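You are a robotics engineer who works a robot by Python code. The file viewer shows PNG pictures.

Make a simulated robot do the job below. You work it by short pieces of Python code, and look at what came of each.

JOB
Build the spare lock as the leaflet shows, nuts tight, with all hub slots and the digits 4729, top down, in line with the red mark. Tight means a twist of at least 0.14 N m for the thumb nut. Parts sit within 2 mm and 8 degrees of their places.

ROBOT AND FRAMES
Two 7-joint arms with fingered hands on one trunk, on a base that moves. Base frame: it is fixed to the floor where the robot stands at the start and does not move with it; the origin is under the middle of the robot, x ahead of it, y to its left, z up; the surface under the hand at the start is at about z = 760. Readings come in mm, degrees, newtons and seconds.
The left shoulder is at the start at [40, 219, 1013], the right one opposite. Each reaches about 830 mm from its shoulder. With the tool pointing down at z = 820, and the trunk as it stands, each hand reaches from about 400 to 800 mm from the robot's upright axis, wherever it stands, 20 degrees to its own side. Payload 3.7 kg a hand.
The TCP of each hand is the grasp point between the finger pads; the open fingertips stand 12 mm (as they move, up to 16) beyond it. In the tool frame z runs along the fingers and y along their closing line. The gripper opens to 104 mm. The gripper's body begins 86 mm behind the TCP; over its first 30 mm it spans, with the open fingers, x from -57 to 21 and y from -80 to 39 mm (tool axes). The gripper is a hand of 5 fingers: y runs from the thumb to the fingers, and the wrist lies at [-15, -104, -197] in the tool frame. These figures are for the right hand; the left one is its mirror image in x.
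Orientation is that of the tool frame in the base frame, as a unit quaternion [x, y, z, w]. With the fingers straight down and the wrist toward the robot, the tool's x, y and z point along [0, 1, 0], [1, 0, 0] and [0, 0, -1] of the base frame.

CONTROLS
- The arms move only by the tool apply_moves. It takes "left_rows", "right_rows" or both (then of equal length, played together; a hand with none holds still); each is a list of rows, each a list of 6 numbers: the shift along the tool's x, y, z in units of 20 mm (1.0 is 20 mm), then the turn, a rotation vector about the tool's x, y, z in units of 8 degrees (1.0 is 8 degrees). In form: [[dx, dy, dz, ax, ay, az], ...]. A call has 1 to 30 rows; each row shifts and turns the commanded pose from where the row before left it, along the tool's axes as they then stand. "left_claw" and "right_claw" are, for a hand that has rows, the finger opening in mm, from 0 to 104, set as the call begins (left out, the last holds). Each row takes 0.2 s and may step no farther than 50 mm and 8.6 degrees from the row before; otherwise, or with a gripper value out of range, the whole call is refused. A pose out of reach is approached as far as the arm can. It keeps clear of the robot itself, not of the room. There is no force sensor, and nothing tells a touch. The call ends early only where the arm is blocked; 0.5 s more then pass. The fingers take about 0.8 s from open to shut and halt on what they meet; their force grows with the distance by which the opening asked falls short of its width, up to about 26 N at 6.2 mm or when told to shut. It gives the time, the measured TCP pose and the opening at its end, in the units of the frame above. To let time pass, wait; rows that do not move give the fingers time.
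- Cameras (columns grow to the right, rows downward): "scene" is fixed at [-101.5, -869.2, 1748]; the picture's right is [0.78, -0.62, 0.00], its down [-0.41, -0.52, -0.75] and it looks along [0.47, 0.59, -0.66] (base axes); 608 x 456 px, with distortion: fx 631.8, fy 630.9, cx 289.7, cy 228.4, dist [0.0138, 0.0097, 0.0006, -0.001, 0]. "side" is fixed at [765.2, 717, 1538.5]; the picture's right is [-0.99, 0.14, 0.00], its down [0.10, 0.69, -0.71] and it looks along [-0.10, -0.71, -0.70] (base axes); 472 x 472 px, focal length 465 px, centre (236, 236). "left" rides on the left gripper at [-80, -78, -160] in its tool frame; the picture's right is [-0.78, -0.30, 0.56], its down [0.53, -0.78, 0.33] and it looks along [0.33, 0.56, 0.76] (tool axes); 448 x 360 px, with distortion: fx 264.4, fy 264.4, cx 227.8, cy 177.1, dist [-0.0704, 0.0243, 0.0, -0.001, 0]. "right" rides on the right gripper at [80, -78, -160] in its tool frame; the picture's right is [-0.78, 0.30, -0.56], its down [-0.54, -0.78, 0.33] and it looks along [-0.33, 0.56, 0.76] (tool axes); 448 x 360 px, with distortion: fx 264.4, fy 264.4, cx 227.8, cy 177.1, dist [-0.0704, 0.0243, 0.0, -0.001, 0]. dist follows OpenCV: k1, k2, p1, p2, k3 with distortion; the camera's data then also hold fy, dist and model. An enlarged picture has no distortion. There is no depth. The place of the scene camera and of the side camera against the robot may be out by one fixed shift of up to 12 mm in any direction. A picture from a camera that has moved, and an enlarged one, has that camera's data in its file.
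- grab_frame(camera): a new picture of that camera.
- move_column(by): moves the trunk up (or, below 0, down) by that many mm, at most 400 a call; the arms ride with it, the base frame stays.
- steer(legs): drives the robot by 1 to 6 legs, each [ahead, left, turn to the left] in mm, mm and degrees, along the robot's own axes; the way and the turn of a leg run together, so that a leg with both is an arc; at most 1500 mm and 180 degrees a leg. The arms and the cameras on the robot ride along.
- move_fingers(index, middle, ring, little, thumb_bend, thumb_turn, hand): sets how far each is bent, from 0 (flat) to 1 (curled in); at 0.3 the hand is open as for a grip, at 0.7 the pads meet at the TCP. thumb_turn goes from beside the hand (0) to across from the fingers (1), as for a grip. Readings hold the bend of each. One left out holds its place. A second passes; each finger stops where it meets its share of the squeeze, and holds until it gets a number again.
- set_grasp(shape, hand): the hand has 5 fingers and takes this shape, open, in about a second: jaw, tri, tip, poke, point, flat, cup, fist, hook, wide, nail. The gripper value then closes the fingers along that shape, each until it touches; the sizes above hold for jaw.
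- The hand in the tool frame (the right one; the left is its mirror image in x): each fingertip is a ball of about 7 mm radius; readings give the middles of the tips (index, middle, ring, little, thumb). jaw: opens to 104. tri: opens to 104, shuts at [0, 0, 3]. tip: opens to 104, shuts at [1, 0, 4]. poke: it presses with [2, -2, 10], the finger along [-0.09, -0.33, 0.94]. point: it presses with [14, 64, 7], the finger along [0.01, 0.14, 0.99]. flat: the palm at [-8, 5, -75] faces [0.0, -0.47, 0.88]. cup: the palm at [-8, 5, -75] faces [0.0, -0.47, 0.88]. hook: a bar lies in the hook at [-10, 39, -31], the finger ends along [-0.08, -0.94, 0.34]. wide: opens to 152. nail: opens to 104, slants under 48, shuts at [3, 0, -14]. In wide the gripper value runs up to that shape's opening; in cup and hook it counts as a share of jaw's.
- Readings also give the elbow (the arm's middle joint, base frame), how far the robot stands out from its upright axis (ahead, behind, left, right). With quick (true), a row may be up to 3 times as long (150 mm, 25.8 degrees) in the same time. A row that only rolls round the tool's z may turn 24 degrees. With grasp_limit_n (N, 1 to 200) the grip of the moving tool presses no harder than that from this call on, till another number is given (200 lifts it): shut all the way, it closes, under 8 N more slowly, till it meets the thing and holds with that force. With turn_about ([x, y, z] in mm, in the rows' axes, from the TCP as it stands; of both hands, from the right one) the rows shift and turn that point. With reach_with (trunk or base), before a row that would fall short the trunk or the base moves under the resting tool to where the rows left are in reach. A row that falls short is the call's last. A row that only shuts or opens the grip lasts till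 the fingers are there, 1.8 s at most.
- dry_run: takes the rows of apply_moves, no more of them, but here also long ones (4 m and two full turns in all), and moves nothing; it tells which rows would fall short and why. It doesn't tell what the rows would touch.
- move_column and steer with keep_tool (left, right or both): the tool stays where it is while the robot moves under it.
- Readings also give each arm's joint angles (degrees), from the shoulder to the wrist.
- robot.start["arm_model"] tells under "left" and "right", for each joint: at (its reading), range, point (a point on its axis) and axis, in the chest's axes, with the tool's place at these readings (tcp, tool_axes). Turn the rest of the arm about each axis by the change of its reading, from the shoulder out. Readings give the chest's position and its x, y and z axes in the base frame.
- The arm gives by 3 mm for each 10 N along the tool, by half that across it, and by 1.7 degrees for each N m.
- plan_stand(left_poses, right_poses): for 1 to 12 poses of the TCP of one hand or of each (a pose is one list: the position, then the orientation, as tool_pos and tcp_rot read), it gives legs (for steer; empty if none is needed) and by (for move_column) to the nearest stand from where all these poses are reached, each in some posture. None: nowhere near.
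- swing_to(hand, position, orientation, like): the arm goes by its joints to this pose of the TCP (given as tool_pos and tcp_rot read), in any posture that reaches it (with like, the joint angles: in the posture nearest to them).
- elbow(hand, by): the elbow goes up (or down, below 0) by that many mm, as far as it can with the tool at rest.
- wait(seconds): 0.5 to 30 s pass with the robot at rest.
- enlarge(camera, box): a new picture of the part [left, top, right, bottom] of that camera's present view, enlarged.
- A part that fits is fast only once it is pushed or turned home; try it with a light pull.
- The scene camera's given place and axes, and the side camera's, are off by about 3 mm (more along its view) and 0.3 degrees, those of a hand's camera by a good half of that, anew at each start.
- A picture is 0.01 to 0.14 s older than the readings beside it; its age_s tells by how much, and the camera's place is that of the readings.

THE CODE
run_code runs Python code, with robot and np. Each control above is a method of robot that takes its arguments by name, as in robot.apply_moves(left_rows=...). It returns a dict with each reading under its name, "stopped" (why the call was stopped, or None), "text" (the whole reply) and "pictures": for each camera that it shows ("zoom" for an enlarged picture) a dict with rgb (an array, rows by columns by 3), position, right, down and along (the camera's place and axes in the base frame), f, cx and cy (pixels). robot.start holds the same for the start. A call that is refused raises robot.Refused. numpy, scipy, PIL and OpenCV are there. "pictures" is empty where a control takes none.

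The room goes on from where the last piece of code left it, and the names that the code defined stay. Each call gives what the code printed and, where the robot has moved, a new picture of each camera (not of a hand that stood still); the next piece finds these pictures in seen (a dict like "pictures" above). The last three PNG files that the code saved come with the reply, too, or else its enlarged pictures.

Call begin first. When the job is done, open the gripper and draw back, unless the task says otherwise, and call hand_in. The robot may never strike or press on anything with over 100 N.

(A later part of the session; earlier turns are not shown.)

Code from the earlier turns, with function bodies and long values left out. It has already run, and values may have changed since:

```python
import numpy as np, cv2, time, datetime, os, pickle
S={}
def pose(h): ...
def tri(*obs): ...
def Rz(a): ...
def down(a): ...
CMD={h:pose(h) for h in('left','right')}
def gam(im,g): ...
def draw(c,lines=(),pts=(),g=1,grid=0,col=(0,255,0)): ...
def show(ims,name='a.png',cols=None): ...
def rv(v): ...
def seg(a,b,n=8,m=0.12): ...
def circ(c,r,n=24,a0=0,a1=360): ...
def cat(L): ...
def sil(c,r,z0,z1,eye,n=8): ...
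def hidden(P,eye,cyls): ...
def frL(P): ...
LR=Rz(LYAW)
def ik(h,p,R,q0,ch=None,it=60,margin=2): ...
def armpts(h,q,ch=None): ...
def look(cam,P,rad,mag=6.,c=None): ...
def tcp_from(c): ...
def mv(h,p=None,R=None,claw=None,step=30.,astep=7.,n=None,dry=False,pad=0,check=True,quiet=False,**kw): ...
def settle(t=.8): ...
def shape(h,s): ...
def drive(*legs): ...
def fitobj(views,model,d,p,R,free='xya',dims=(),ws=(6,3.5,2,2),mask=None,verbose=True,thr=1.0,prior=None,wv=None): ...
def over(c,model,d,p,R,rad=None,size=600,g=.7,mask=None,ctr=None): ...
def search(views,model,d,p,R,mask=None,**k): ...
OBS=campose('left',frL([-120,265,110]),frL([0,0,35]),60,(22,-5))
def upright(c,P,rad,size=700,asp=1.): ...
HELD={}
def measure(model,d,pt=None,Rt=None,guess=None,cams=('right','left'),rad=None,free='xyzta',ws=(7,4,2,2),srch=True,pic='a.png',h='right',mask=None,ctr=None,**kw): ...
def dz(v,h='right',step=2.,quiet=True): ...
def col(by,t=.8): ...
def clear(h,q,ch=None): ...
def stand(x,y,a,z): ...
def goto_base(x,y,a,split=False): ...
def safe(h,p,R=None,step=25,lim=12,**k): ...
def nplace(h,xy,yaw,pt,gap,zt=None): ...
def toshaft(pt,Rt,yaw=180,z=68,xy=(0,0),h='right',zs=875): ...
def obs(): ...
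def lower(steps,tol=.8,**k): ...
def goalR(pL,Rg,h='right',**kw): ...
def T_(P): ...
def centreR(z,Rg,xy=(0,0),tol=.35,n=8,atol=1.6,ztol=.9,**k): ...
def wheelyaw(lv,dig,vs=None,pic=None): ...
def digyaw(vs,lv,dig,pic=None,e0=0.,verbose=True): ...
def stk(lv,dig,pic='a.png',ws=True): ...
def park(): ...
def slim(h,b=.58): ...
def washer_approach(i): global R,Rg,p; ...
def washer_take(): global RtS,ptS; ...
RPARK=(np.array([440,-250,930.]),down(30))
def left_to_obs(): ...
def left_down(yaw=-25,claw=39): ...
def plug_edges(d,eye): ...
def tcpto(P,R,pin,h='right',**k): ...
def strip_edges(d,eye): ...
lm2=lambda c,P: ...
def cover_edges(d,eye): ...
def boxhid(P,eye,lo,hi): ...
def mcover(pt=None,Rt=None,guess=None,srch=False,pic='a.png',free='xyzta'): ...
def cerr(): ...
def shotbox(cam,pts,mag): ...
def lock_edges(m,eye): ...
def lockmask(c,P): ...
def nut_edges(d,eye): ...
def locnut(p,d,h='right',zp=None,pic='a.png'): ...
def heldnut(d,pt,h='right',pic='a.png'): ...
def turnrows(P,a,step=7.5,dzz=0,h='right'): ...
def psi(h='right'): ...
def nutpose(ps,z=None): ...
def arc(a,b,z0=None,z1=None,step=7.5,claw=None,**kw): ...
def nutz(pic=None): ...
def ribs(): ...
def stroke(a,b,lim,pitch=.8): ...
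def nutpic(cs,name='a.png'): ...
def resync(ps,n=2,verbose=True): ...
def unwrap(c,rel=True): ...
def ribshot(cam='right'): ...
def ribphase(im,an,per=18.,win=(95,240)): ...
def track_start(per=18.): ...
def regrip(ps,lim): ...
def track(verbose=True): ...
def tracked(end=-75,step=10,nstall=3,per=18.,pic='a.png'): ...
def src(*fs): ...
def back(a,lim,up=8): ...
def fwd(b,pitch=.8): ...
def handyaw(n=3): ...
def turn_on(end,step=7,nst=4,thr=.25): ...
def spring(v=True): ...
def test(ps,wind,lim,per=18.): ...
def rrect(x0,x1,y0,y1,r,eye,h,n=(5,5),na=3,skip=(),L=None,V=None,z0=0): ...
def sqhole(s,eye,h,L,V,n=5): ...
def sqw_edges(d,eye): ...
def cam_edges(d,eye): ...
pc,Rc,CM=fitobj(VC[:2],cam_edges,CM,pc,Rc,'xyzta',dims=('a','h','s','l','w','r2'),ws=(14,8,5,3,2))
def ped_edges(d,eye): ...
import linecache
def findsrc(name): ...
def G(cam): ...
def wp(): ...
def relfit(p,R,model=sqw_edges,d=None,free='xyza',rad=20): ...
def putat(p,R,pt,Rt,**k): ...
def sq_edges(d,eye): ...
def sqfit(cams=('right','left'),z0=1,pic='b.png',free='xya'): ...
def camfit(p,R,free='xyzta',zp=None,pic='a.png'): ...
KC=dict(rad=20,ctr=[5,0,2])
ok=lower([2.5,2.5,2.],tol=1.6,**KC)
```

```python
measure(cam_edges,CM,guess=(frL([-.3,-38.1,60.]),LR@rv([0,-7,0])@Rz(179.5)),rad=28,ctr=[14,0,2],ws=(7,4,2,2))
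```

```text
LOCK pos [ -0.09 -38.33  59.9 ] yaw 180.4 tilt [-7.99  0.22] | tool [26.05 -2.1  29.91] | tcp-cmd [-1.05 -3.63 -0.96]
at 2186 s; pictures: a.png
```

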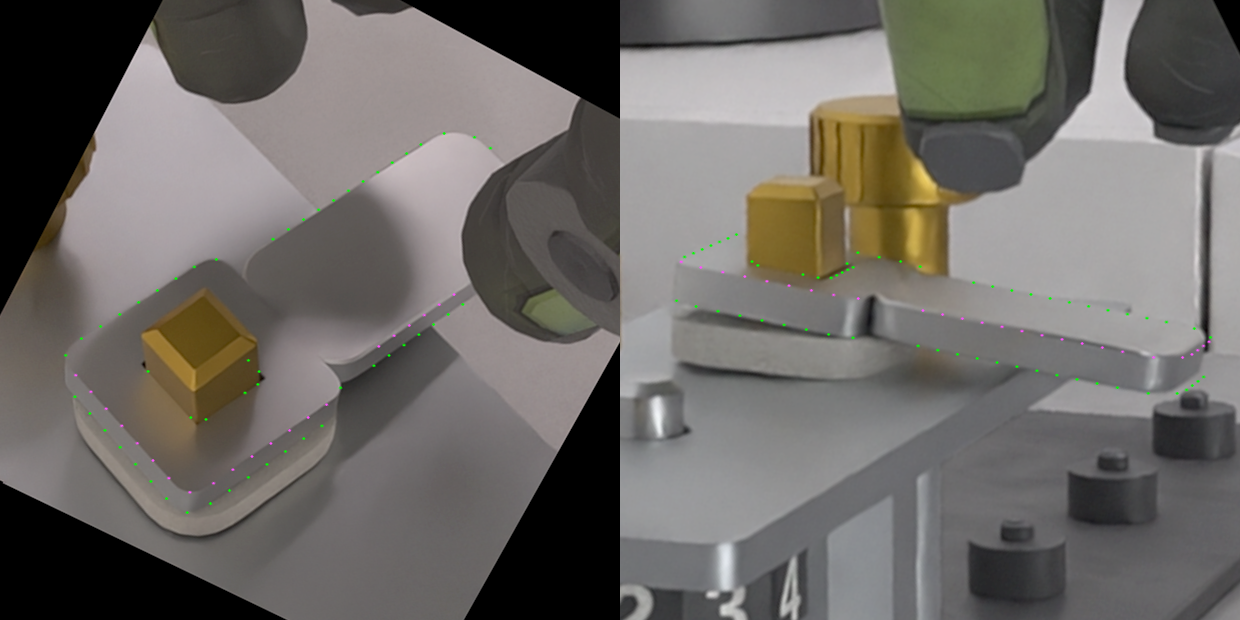

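```python
dz(35,step=8);mv('right',[460,-160,940],down(0),step=20,astep=6,quiet=True);mv('right',RPARK[0],RPARK[1],step=25)
L_=[(k_,''.join(v_[2])) for k_,v_ in linecache.cache.items() if k_.startswith('code') and len(v_)>2 and 'linecache' not in ''.join(v_[2])]
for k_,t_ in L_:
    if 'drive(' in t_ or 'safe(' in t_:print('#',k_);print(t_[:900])
print(findsrc('clear'))
```

```text
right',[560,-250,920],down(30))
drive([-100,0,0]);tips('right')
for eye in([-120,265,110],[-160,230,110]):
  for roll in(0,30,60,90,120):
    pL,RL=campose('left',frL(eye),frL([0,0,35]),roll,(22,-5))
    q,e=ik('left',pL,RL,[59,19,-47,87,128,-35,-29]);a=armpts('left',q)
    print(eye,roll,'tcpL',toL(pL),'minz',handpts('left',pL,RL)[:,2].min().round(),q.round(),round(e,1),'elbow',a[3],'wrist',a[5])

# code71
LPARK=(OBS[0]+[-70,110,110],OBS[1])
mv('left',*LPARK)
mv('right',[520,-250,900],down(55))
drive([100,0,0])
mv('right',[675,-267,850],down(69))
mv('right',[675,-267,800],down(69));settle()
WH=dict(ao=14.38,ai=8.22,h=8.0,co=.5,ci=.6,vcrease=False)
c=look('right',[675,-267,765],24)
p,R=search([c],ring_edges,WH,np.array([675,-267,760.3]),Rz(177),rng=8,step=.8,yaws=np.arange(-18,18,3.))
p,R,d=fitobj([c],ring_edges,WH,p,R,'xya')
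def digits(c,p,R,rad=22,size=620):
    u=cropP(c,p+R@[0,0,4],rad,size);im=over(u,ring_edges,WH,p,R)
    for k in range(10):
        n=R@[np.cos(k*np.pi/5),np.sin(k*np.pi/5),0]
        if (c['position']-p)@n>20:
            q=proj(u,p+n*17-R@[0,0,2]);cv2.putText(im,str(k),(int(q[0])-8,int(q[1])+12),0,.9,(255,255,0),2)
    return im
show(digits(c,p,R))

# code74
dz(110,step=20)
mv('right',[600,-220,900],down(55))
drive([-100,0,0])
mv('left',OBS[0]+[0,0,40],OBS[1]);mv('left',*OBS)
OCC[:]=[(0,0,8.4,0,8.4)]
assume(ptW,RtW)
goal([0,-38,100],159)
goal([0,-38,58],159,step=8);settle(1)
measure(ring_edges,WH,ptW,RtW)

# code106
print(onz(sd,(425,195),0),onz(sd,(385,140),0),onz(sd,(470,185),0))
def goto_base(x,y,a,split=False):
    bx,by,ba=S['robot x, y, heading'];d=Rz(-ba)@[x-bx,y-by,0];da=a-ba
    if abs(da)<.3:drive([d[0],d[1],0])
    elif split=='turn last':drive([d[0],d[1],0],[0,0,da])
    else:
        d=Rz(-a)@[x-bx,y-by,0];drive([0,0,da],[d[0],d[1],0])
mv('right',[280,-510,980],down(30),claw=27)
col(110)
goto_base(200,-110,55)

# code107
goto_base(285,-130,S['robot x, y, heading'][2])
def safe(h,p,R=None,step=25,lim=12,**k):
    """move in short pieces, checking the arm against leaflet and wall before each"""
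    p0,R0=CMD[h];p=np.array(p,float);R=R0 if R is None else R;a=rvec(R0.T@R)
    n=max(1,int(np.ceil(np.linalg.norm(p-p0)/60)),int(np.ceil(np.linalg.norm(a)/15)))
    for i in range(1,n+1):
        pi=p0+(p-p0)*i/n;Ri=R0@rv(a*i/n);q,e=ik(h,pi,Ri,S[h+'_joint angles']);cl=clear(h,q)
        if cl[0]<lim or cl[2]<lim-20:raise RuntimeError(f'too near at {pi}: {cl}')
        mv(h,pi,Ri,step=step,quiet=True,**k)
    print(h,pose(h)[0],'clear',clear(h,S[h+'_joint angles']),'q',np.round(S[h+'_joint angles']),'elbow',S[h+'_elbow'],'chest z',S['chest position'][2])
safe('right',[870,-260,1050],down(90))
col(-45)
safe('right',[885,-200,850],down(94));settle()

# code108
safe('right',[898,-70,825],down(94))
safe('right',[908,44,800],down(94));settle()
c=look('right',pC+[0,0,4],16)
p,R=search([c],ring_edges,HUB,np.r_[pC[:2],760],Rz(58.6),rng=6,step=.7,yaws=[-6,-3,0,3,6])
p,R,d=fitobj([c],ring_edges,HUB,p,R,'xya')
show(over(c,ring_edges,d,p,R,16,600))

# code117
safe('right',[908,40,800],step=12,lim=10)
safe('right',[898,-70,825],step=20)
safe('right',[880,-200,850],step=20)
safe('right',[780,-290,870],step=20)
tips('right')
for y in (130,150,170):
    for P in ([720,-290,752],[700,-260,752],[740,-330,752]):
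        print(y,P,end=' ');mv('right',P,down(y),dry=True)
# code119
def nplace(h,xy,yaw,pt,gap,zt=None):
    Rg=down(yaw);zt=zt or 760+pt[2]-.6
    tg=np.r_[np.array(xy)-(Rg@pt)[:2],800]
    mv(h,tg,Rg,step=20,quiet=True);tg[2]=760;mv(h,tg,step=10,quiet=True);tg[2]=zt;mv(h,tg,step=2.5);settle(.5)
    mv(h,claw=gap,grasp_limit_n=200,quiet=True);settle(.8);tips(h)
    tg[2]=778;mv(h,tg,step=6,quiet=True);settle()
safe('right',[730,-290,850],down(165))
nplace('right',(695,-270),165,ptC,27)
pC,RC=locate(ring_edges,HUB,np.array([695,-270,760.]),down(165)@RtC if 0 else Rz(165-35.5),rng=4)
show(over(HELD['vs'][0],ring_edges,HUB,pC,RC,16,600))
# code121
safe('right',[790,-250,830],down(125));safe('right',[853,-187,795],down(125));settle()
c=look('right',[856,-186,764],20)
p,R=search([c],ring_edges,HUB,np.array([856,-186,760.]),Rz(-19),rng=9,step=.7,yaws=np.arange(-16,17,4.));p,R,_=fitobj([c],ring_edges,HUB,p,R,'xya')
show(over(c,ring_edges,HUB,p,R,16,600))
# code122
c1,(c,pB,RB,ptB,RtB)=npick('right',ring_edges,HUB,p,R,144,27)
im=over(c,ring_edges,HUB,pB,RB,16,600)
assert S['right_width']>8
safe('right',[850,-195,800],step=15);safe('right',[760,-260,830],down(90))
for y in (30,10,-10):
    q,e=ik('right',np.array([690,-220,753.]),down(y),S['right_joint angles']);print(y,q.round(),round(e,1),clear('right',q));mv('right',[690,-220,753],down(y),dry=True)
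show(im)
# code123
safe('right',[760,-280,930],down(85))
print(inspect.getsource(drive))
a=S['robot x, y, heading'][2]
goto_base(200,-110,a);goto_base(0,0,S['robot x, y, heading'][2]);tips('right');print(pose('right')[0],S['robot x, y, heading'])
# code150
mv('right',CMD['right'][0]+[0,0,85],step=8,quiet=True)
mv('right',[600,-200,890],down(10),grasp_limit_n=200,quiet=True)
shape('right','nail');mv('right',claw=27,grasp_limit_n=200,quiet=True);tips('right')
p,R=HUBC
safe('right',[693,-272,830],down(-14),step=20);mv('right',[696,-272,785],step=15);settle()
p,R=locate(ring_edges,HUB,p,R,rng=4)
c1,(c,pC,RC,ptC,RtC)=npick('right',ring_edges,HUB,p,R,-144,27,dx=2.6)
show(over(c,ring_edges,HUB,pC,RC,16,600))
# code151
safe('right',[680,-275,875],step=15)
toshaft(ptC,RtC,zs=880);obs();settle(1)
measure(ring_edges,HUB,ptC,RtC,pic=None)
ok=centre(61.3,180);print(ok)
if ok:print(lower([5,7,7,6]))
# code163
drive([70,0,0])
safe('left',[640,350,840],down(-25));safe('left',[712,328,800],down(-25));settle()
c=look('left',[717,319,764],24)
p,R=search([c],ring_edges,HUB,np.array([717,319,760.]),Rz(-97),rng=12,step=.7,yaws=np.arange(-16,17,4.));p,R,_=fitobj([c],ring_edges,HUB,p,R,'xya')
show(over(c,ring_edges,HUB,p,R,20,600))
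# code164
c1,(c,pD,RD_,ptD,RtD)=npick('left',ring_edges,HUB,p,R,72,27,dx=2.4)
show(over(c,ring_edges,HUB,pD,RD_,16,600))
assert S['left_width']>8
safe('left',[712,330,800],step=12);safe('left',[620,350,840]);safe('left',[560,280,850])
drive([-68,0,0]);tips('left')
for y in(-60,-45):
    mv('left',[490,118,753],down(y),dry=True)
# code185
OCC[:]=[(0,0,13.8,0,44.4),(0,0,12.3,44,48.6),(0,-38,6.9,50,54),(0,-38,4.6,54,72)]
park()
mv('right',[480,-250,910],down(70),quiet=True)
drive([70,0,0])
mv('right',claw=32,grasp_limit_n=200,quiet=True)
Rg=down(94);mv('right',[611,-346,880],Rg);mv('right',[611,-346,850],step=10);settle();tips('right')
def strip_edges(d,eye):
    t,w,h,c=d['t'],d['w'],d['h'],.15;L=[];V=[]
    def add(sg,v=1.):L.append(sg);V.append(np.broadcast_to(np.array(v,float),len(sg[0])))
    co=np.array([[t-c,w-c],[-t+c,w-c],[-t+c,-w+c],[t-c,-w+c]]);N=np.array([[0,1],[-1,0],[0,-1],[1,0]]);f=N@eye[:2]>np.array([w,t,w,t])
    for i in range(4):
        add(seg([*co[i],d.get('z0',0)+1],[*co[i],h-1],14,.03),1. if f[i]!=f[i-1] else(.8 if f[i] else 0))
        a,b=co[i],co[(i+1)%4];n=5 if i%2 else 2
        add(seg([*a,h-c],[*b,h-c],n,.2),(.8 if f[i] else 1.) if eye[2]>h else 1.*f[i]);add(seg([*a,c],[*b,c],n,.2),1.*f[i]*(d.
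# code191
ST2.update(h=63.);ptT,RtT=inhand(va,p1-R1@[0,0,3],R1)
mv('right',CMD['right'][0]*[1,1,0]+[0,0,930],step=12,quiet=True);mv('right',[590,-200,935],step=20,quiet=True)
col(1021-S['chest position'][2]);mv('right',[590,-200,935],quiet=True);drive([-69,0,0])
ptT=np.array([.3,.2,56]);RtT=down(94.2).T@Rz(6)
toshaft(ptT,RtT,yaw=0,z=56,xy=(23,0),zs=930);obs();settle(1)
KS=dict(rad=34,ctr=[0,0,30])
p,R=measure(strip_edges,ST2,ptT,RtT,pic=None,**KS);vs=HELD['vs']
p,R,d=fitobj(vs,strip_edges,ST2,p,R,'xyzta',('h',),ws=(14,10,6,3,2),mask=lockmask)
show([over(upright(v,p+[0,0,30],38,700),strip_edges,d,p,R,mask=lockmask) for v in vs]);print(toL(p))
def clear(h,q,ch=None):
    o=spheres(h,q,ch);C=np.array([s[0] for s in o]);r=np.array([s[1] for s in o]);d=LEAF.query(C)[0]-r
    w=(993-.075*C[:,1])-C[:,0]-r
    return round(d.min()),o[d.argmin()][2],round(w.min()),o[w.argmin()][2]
at 2193 s; pictures: scene, right, side
```

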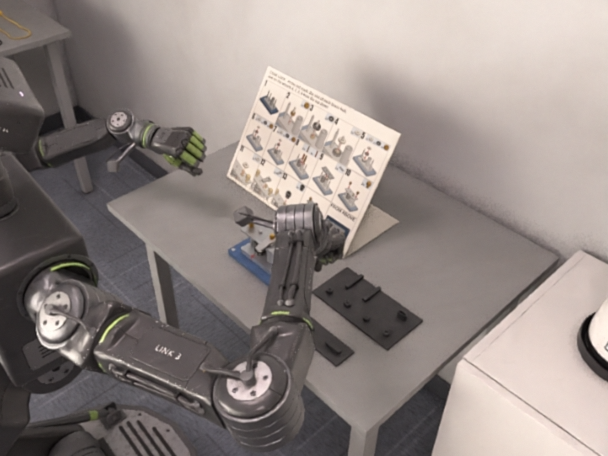

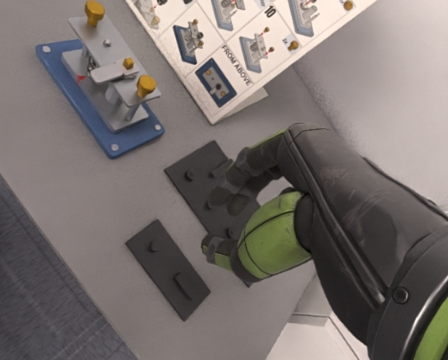

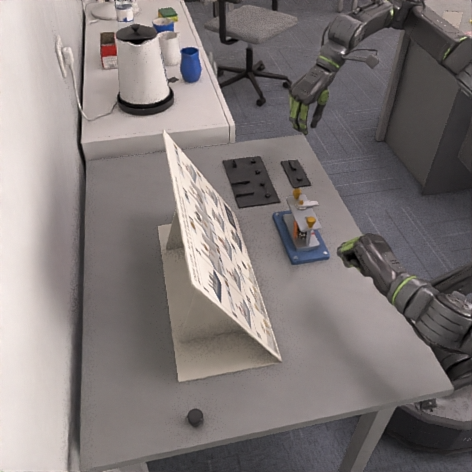

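```python
mv('left',CMD['left'][0]+[0,0,25],quiet=True);mv('left',[470,260,935],OBS[1],quiet=True);mv('left',[480,320,925],down(-20),quiet=True)
shape('left','tri');mv('left',claw=32,grasp_limit_n=200,quiet=True)
mv('right',RPARK[0]+[-30,0,35],quiet=True)
col(1015-S['chest position'][2])
drive([100,0,0])
for y in(-10,-25,-40):
    q,e=ik('left',np.array([785,371,778.]),down(y),S['left_joint angles']);print(y,q.round(),round(e,1),clear('left',q));mv('left',[785,371,778],down(y),dry=True)
```

```text
col -33.40000000000009 chest [2.8, 1.7, 1015.6]
base [104.2, 1.9, 0.7] stands [539.0, 418.0, 581.0, 594.0] chest [102.6, 2.7, 1015.8] L [576.9, 318.8, 894.8] R [510.1, -254.7, 929.9]
-10 [ 69.  34. -44.  47.  60. -64. -10.] 0.0 (7, 'cam', 120, 'index')
every row is in reach
-25 [ 73.  31. -43.  34.  70. -66. -35.] 0.0 (35, 'cam', 126, 'curl')
every row is in reach
-40 [ 81.  25. -42.  13.  77. -70. -62.] 29.5 (63, 'cam', 127, 'curl')
left hand would fall short: row 9 (row 9: the arm is stretched; short by 7.0 mm and 0.0 degrees; no clear posture reaches the last pose from here; it does with the base 100.0 mm ahead and 0.0 to the left; it does with the tool turned by [23.0, -19.0, 0.0] degrees about the base axes; with reach_with the robot looks for a place from which the rows are in reach)
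at 2206 s; pictures: scene, right, left, side
```

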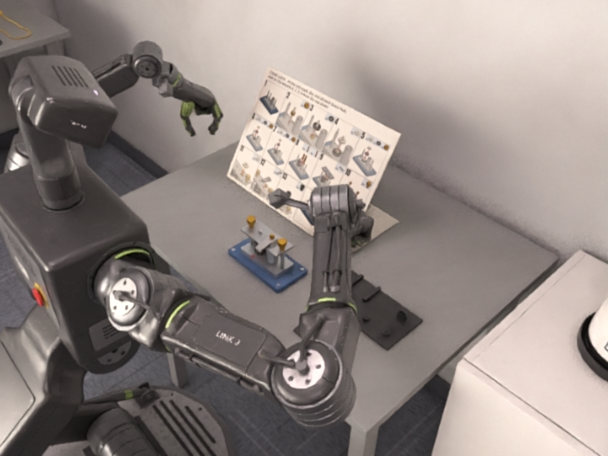

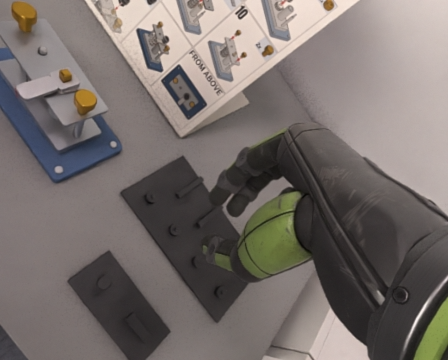

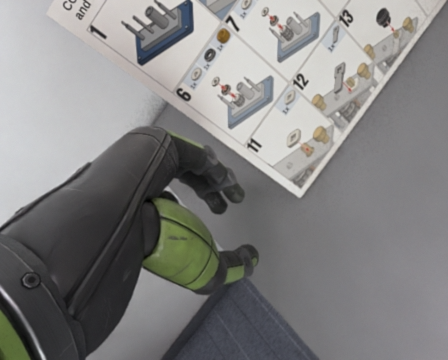

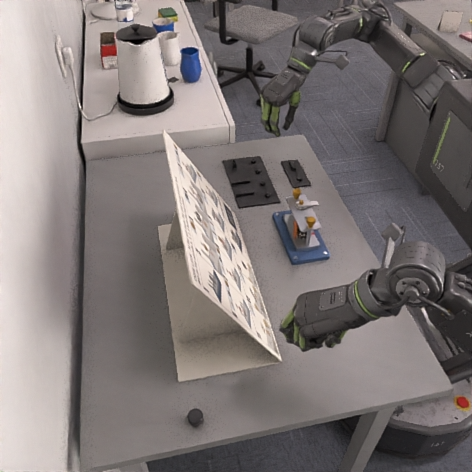

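```python
safe('left',[640,385,850],down(-25));safe('left',[780,380,830],down(-25),step=18);settle(.8)
PB=np.array([785,371,760.]);cb=look('left',PB+[0,0,11],26);cs=look('side',PB+[0,0,11],26)
show([draw(upright(cb,PB+[0,0,11],28,700),[],grid=100,g=.5),draw(upright(cs,PB+[0,0,11],28,700),[],grid=100,g=.5)],'a.png')
```

```text
left [639.3 382.9 847.9] clear (68, 'index', 272, 'curl') q [ 57.  61. -36.  88.  78. -76.  -9.] elbow [281.4, 496.8, 938.9] chest z 1015.8
left [779.6 380.4 828.6] clear (62, 'cam', 132, 'curl') q [ 77.  34. -42.  38.  69. -73. -32.] elbow [406.8, 391.1, 967.6] chest z 1015.2
at 2213 s; pictures: scene, left, side, a.png
```

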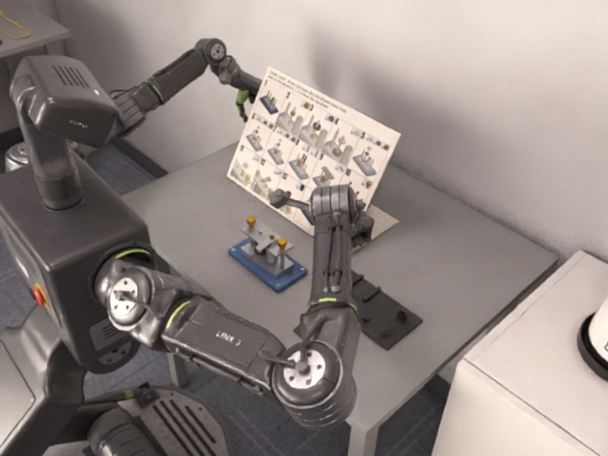

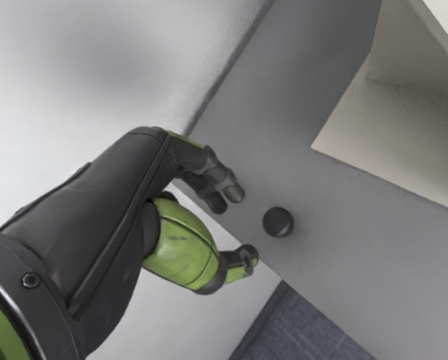

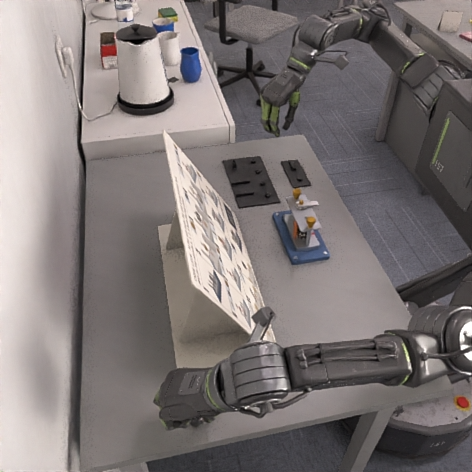

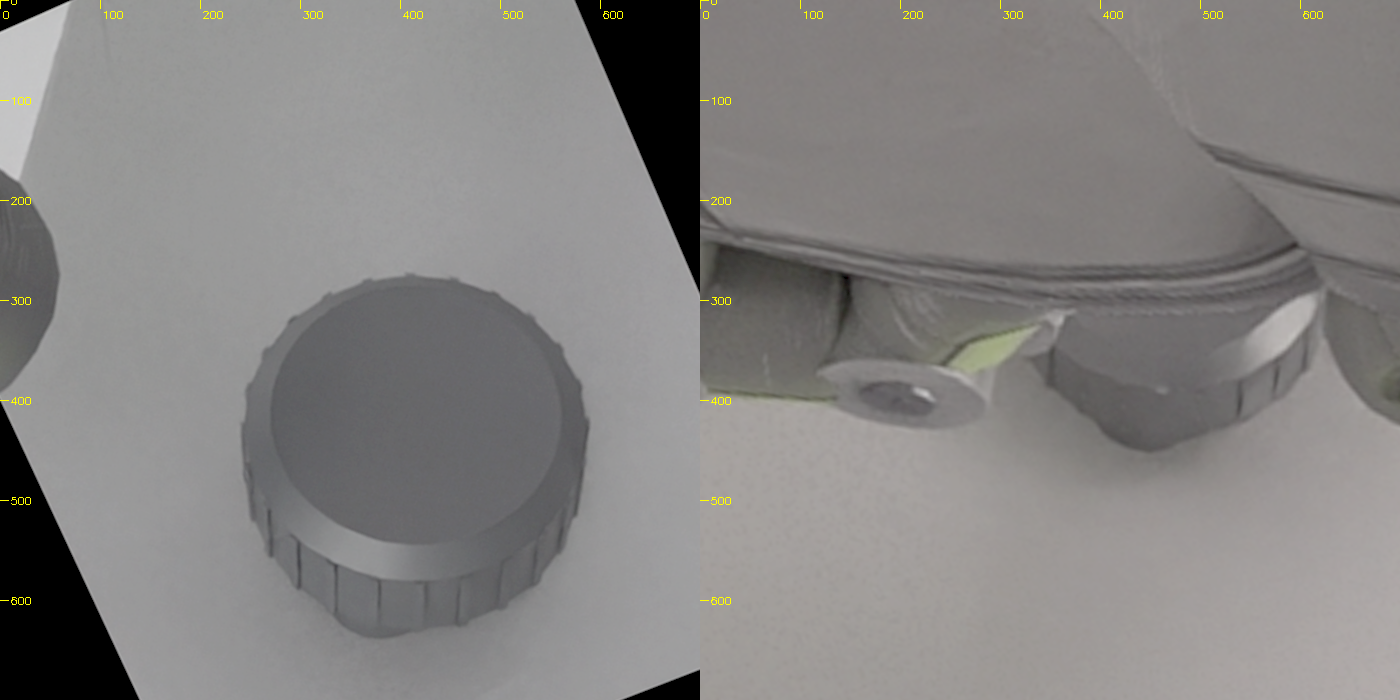

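```python
VB=[cb];PB=np.array([778,366,760.])
safe('left',[760,425,800],down(-25),step=15);settle(.8);VB.append(look('left',PB+[0,0,11],24))
safe('left',[700,400,790],down(-25),step=15);settle(.8);VB.append(look('left',PB+[0,0,11],24));cs=look('side',PB+[0,0,11],26)
UB=[upright(c,PB+[0,0,11],25,600) for c in VB]
show([draw(u,[],grid=100,g=.5) for u in UB],'a.png');print([c['position'] for c in VB])
```

```text
left [759.1 424.9 800.1] clear (102, 'cam', 149, 'curl') q [ 72.  38. -39.  38.  72. -72. -38.] elbow [387.8, 409.2, 955.9] chest z 1015.2
left [697.5 400.2 788.6] clear (100, 'palm', 211, 'curl') q [ 58.  51. -39.  69.  75. -70. -21.] elbow [322.5, 463.7, 916.2] chest z 1014.3
[array([672.65, 340.58, 989.11]), array([653.15, 386.58, 960.3 ]), array([592.65, 360.78, 949.4 ])]
at 2218 s; pictures: scene, left, side, a.png
```

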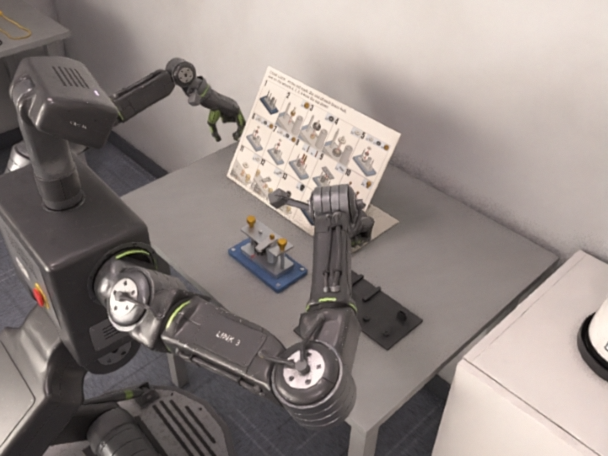

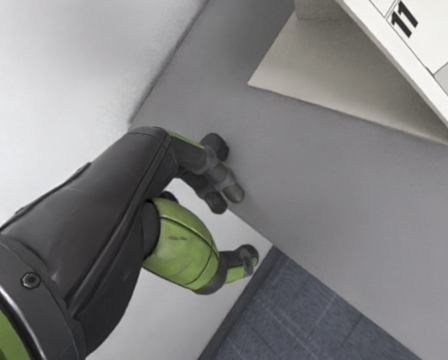

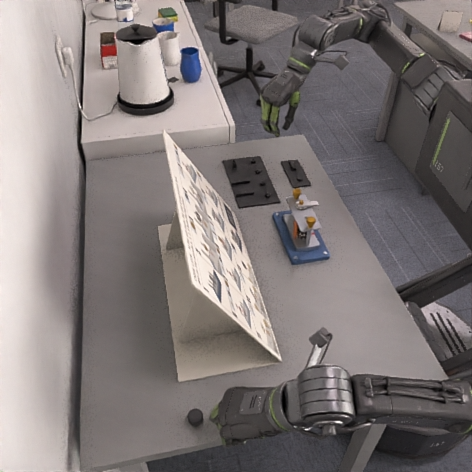

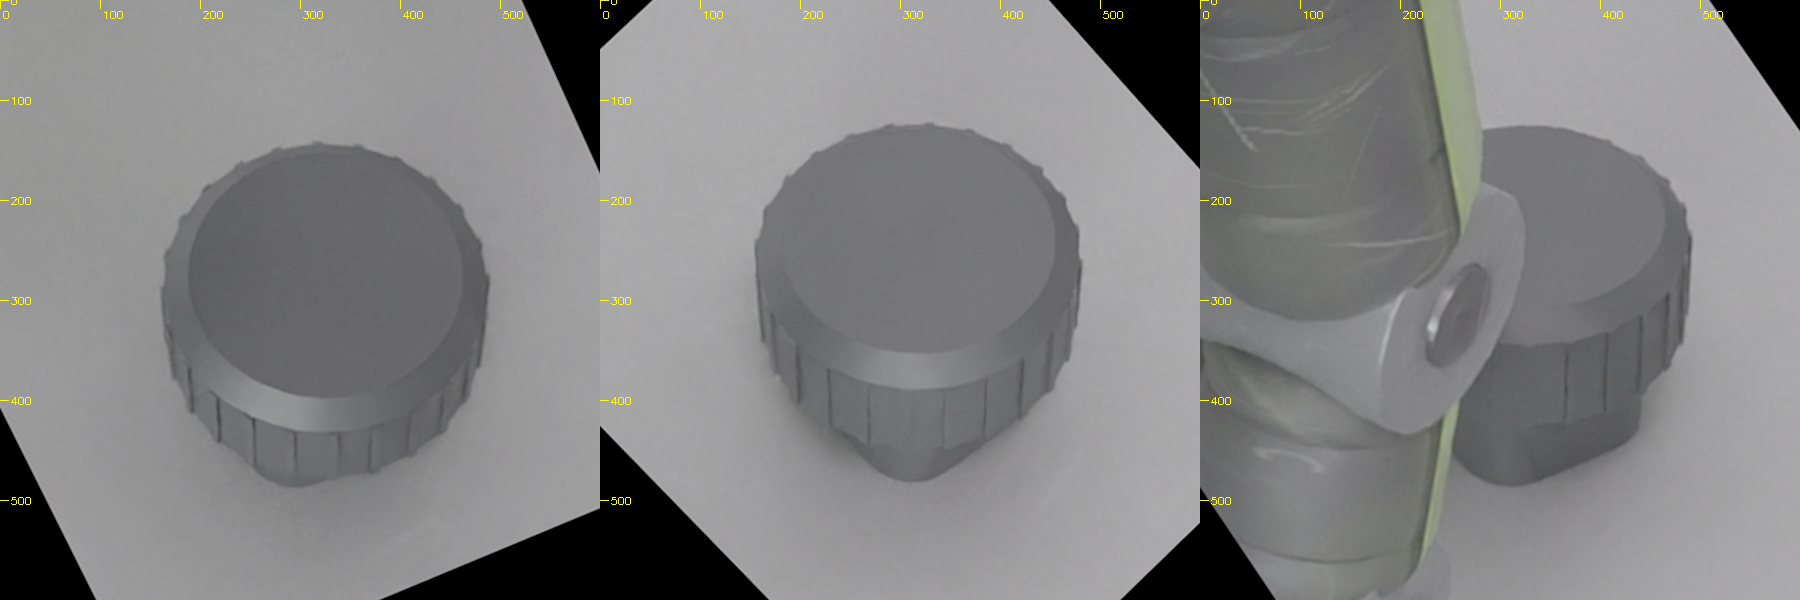

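```python
def bn_edges(d,eye):
    rh,h,hb,c,a,r=d['rh'],d['h'],d['hb'],d['c'],d['a'],d['r'];L=[];V=[]
    def add(sg,v=1.):L.append(sg);V.append(np.broadcast_to(np.array(v,float),len(sg[0])))
    az=np.degrees(np.arctan2(eye[1],eye[0]));el=np.degrees(np.arctan2(eye[2]-h,np.linalg.norm(eye[:2])))
    add(sil([0,0],rh+.15,hb+1.2,h-c-.8,eye,5))
    if el>4:add(circ([0,0,h],rh-c,24),np.where(np.cos(np.radians(np.arange(24)*15-az))<0,1. if el<42 else .5,.5))
    else:add(circ([0,0,h],rh-c,24),np.cos(np.radians(np.arange(24)*15-az))>0)
    add(circ([0,0,h-c],rh+.05,12,az+105,az+255),1.*(el>48));add(circ([0,0,h-c],rh,10,az-65,az+65),.5)
    add(circ([0,0,hb+d.get('cb',.3)],rh-.05,14,az-75,az+75),1. if el<35 else .6)
    if d.get('body',1):
        cy=[(0,0,rh+.4,hb,h)];L2=[];V2=[];rrect(-a,a,-a,a,r,eye,1e3,n=(3,3),na=3,L=L2,V=V2)
        for sg,v in zip(L2,V2):
            if sg[0][0,2]<1:add(sg,v*~hidden(sg[0],eye,cy))
        for s_ in(90,-90):
            n=np.array([np.cos(np.radians(az+s_)),np.sin(np.radians(az+s_))]);Q=np.sign(n)*(a-r)+n*r*.99;sg=seg([*Q,.8],[*Q,hb-.8],5,.02);add(sg,~hidden(sg[0],eye,cy))
    P,T=cat(L);return P,T,np.concatenate(V)
t1=tri((UB[0],(326,274)),(UB[1],(318,240)),(UB[2],(328,218)));print(t1)
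BN=dict(rh=13.,h=20.,hb=9.,c=2.,a=8.5,r=4.,ao=13);pb=np.r_[t1[0][:2],760];BN['h']=t1[0][2]-760;BN['hb']=BN['h']-11;Rb=Rz(-53)
pb,Rb,BN=fitobj(VB[:2],bn_edges,BN,pb,Rb,'xya',dims=('rh','h','hb','a'),ws=(14,9,6,3,2))
show([over(u,bn_edges,BN,pb,Rb) for u in UB],'a.png')
```

```text
(array([776.28, 363.94, 781.46]), [0.81, 0.88, 0.39])
p [780.1 364.2 760. ] yaw -56.9 tilt [0. 0.] {'rh': 13.28, 'h': 16.62, 'hb': 102.47, 'a': 10.8} med 0.20 n [14, 50] in 0.80 sd [ 0.08  0.03  0.53  0.02  0.13 25.    0.05]
at 2218 s; pictures: a.png
```

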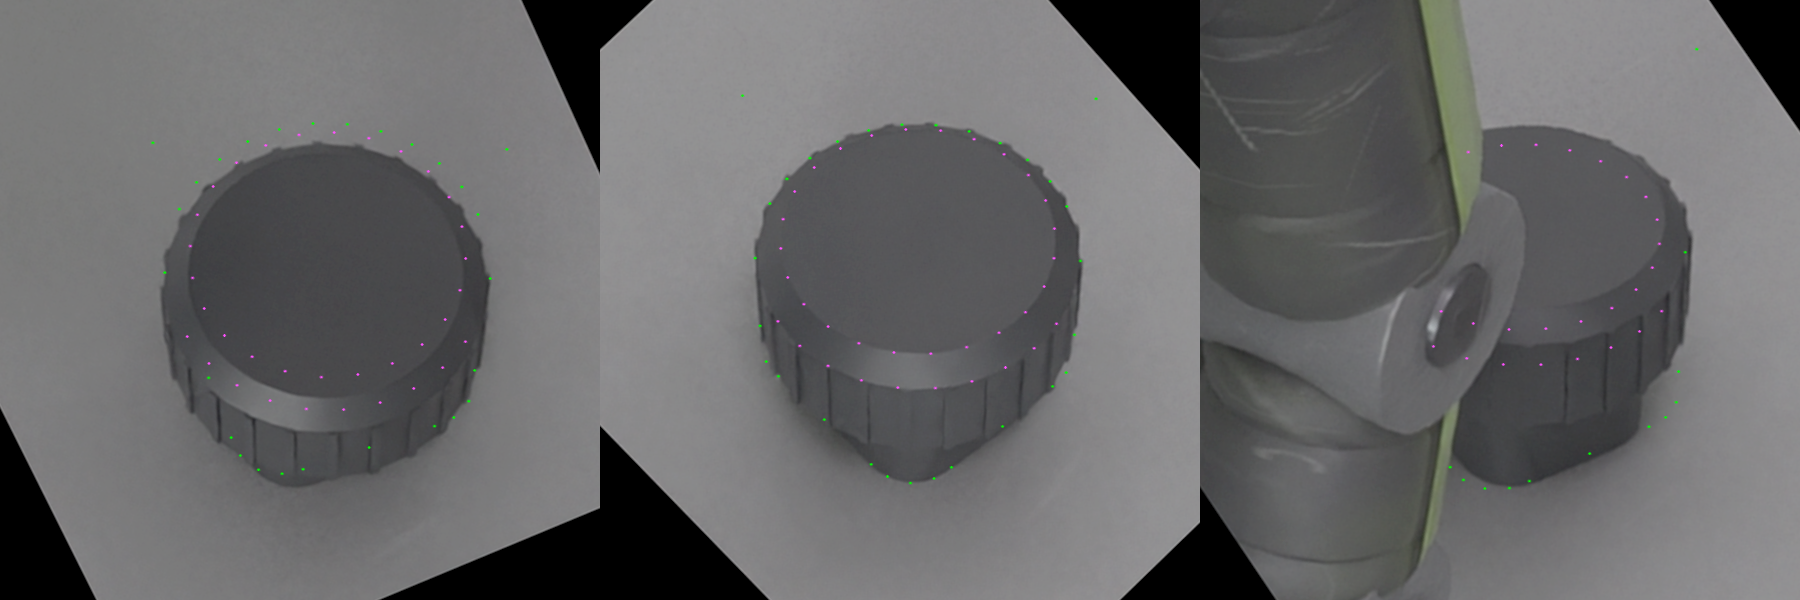

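```python
BN=dict(rh=13.,h=21.5,hb=10.,c=2.,a=8.5,r=4.,ao=13);ims=[]
for c,u in zip(VB,UB):
    p,R=search([c],bn_edges,BN,np.array([776.3,364,760]),Rz(-56),rng=3,yaws=[-4,0,4]);p,R,d=fitobj([c],bn_edges,BN,p,R,'xya',ws=(5,3,2));ims.append(over(u,bn_edges,BN,p,R))
show(ims,'a.png')
```

```text
p [775.76 363.4  760.  ] yaw -56.1 tilt [0. 0.] {} med 0.28 n [69] in 0.86 sd [0.03 0.02 1.18]
p [776.77 364.77 760.  ] yaw -59.1 tilt [0. 0.] {} med 0.27 n [65] in 0.74 sd [0.03 0.02 0.86]
p [777.23 363.65 760.  ] yaw -57.9 tilt [0. 0.] {} med 0.27 n [44] in 0.94 sd [0.04 0.04 1.3 ]
at 2218 s; pictures: a.png
```

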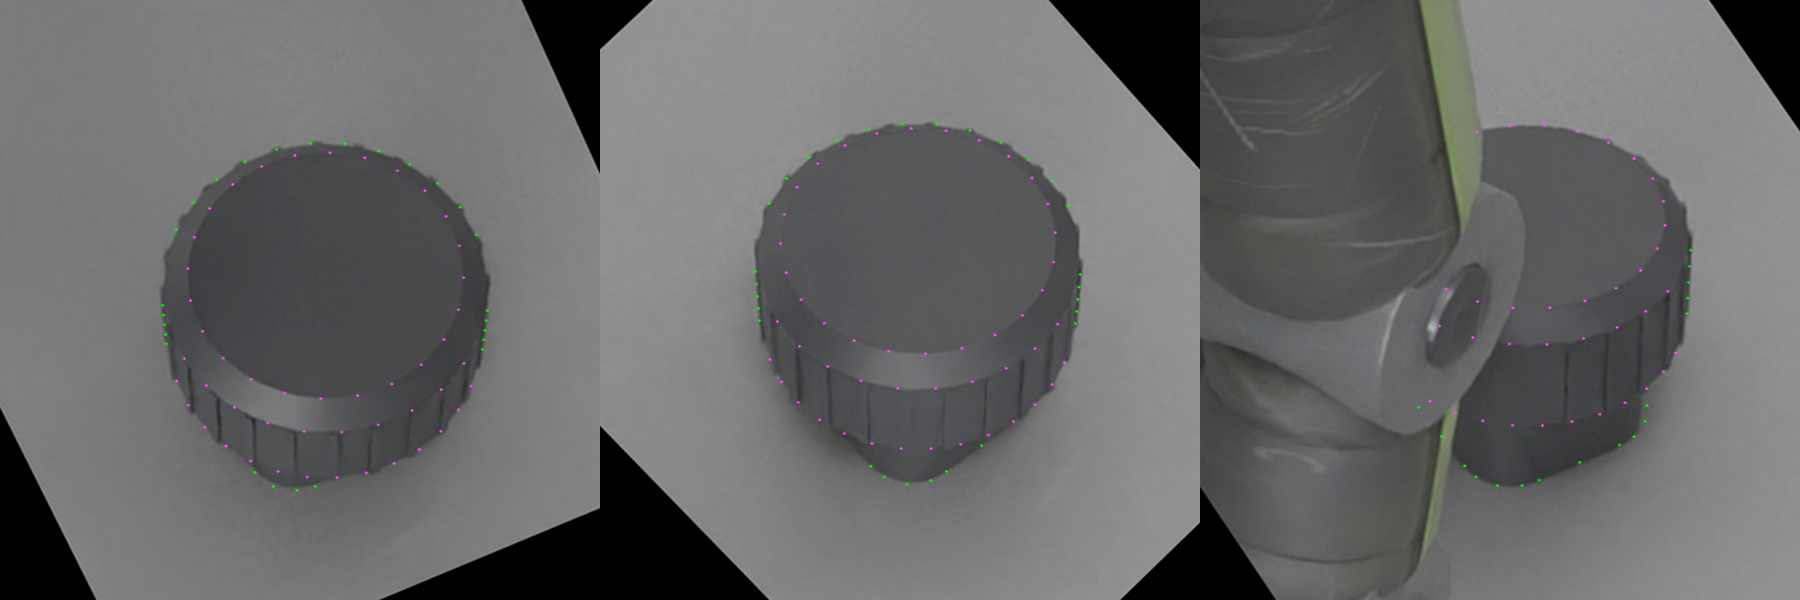

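```python
BN.update(a=8.2,r=3.7);pb=np.array([776.5,364,760.]);Rb=Rz(-57.5);Rg=down(-25)
def locbn(p,R,h,zp=760,pic='a.png',free='xyza'):
    c=look(h,p+[0,0,11],22);p,R=search([c],bn_edges,BN,p,R,rng=3.5,yaws=[-4,0,4])
    p,R,_=fitobj([c],bn_edges,BN,p,R,free,ws=(6,3.5,2,2),prior=(lambda pp,RR:np.array([(pp[2]-zp)*.9])) if zp else None);tp,tR=tcp_from(c);HELD.update(p=p,R=R,tp=tp,tR=tR,vs=[c],pt=tR.T@(p-tp),Rt=tR.T@R,model=bn_edges,d=BN)
    print('nut origin in tool',HELD['pt'],'tilt',-HELD['Rt'][:2,2]*57.3)
    if pic:show(over(upright(c,p+[0,0,11],26,620),bn_edges,BN,p,R),pic)
    return p,R
mv('left',claw=36,grasp_limit_n=200,quiet=True)
safe('left',[740,385,825],Rg,step=15);safe('left',pb+[0,0,45],Rg,step=12);settle(.8)
pb,Rb=locbn(pb,Rb,'left',pic=None)
PINL=np.array([.5,.5,19.])
tcpto(pb+[0,0,12],Rg,PINL,h='left',step=5,quiet=True);settle(.8);pb,Rb=locbn(pb,Rb,'left',pic=None)
tcpto(pb,Rg,PINL,h='left',step=4,quiet=True);settle(.8);pb,Rb=locbn(pb,Rb,'left');print(S['left_fingertips'],clear('left',S['left_joint angles']))
```

```text
left [738.5 384.8 824.9] clear (87, 'palm', 172, 'curl') q [ 69.  43. -41.  58.  72. -74. -23.] elbow [367.6, 433.1, 939.8] chest z 1014.3
left [775.  365.6 804.6] clear (45, 'cam', 136, 'curl') q [ 73.  35. -42.  43.  69. -70. -29.] elbow [400.2, 395.8, 949.9] chest z 1014.4
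p [776.59 363.65 760.41] yaw -61.2 tilt [0. 0.] {} med 0.38 n [65] in 0.81 sd [0.18 0.08 0.31 1.16]
nut origin in tool [ 0.21  1.45 45.53] tilt [0.19 0.14]
p [775.88 363.45 761.9 ] yaw -58.9 tilt [0. 0.] {} med 0.39 n [62] in 0.73 sd [0.15 0.07 0.25 0.89]
nut origin in tool [ 0.91  0.71 31.01] tilt [ 0.14 -0.01]
p [777.07 363.38 760.16] yaw -62.4 tilt [0. 0.] {} med 0.35 n [67] in 0.72 sd [0.12 0.05 0.19 1.37]
nut origin in tool [-0.14  0.23 19.67] tilt [ 0.16 -0.04]
[[-7.6, 24.5, 3.8], [9.6, 24.9, 4.0], [24.8, -6.4, -54.3], [37.4, -8.2, -62.3], [-0.4, -25.8, 3.3]] (37, 'cam', 135, 'curl')
at 2225 s; pictures: scene, left, side, a.png
```

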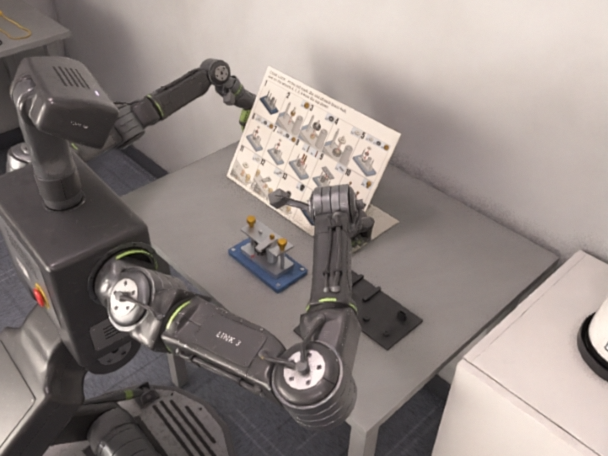

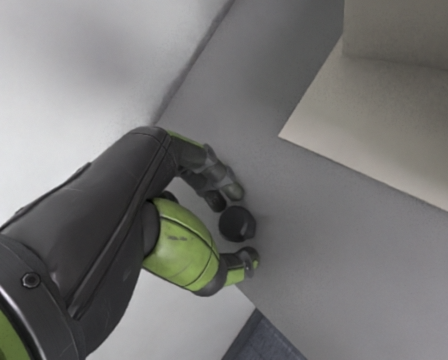

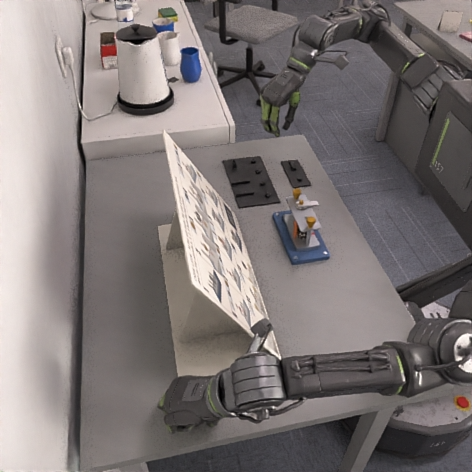

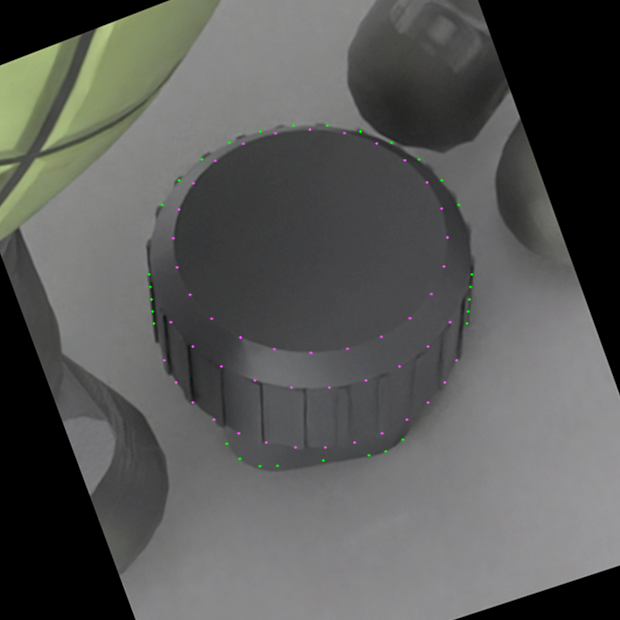

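```python
mv('left',claw=0,grasp_limit_n=10,quiet=True);settle(1.2);print(S['left_fingertips'],S['left_width'])
safe('left',CMD['left'][0]+[0,3,30],step=8);settle(.6);tp,tR=pose('left')
pb2,Rb2=locbn(tp+tR@HELD['pt'],tR@HELD['Rt'],'left',zp=None,free='xyzta');ptB,RtB=HELD['pt'].copy(),HELD['Rt'].copy()
assert S['left_width']>12
safe('left',[640,385,845],step=18);safe('left',[575,310,860],step=20)
```

```text
[[-9.4, 14.7, 4.7], [8.5, 15.9, 2.8], [25.7, -5.8, -64.7], [37.7, -4.7, -70.4], [-0.2, -19.0, 2.9]] 20.2
left [774.7 367.2 808.7] clear (48, 'cam', 136, 'curl') q [ 73.  34. -42.  42.  69. -71. -29.] elbow [401.2, 394.7, 951.5] chest z 1014.4
p [773.96 369.33 789.54] yaw -60.0 tilt [ 0.43 -3.49] {} med 0.23 n [31] in 0.78 sd [0.18 0.07 0.28 0.37 0.46 0.73]
nut origin in tool [ 0.33 -1.85 19.03] tilt [ 3.18 -1.74]
left [638.1 385.5 844.6] clear (70, 'index', 271, 'curl') q [ 56.  62. -35.  88.  78. -76.  -9.] elbow [282.2, 497.9, 934.8] chest z 1013.0
left [574.1 309.6 862. ] clear (54, 'index', 343, 'curl') q [ 52.  66. -34. 111.  77. -78.  10.] elbow [256.5, 511.2, 942.3] chest z 1014.8
at 2236 s; pictures: scene, left, side, a.png
```

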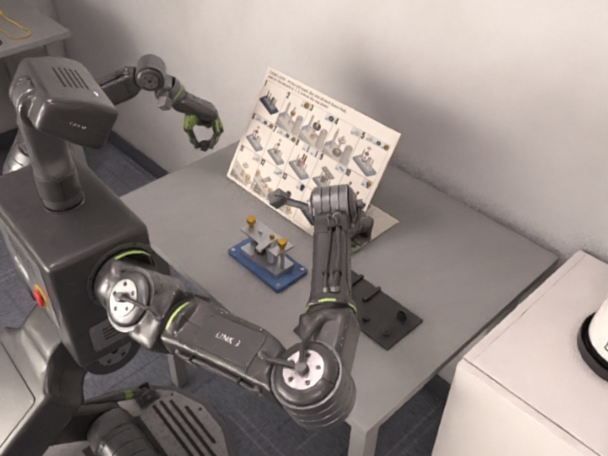

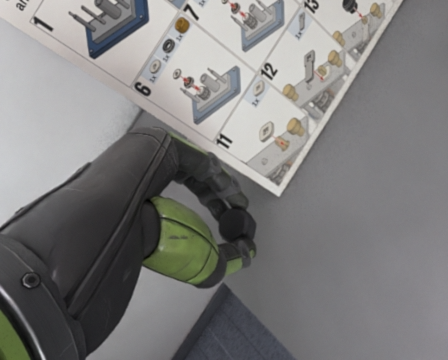

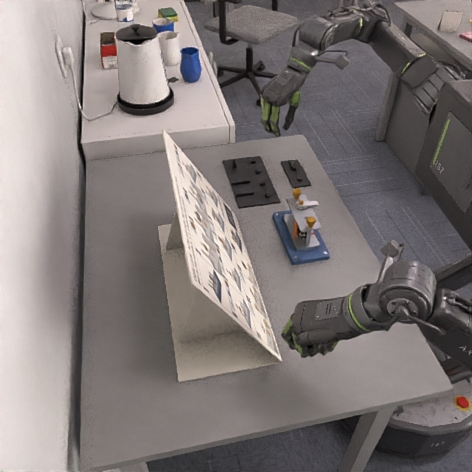

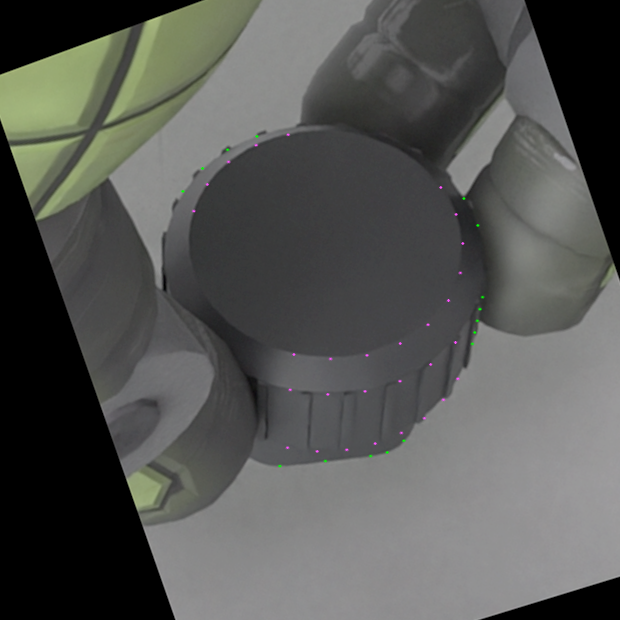

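```python
drive([-103,0,0])
z_=np.array([.25,-.95,.12]);z_/=np.linalg.norm(z_);y_=np.array([.97,.25,0]);y_-=z_*(y_@z_);y_/=np.linalg.norm(y_);RS=np.c_[np.cross(y_,z_),y_,z_];PS=np.array([470,140,910.])
q,e=ik('left',PS,RS,S['left_joint angles']);print(q.round(),e,clear('left',q),armpts('left',q)[[3,5]]);mv('left',PS,RS,dry=True);mv('right',[450,-130,960],down(75),dry=True)
```

```text
base [-0.2, 0.4, 0.4] stands [531.0, 419.0, 582.0, 594.0] chest [1.2, 1.6, 1013.9] L [470.8, 310.6, 861.9] R [408.6, -254.5, 929.7]
[ 27.  66. -48. 123. 114.  13.  42.] 0.07913563089761591 (153, 'curl', 458, 'index') [[112.11 507.23 892.82]
 [319.71 301.01 871.12]]
every row is in reach
every row is in reach
at 2238 s; pictures: scene, right, left, side
```

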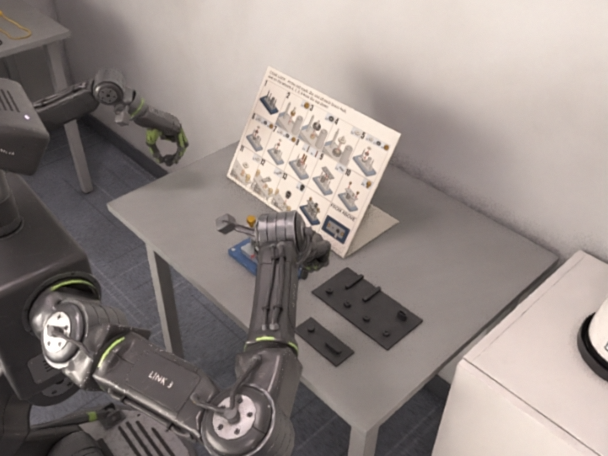

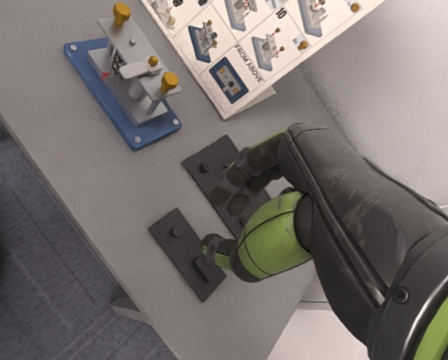

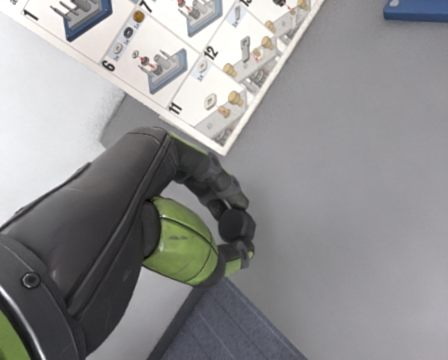

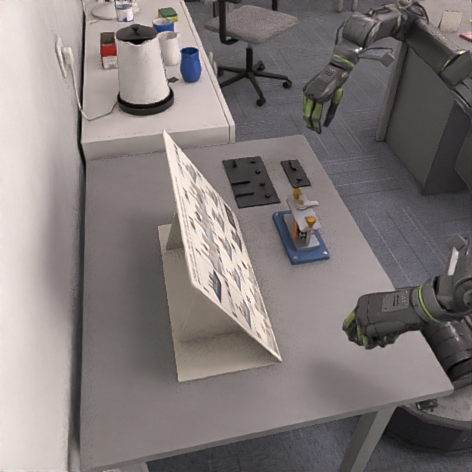

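```python
mv('left',[470,260,930],step=20,quiet=True);mv('left',[470,140,930],RS,step=15,astep=5)
mv('right',[450,-120,935],down(75),step=20);settle(.8)
tp,tR=pose('left');pu=tp+tR@ptB;cu=look('right',pu,20);cl_=look('left',tp+tR@(ptB-[0,0,10]),24)
u=upright(cu,pu,20,750);show([gam(u['rgb'],.45),gam(upright(look('scene',pu,25),pu,20,750)['rgb'],.45)],'a.png');print(S['left_fingertips'])
```

```text
left at [469.5 141.4 929.4] err [-0.5  1.4 -0.6] ang [0.07 0.13 0.05] w 18.8 q [  6  41  -8 125  68 -22  76]
right at [ 449.7 -119.3  935.6] err [-0.3  0.7  0.6] ang [0.   0.   0.18] w 20.4 q [ 118   50 -105  103  125  -59  -27]
[[-9.4, 14.7, 4.7], [9.3, 15.5, 3.3], [24.5, -4.2, -65.0], [37.5, -5.0, -71.4], [0.2, -19.7, 2.4]]
at 2248 s; pictures: scene, right, left, side, a.png
```

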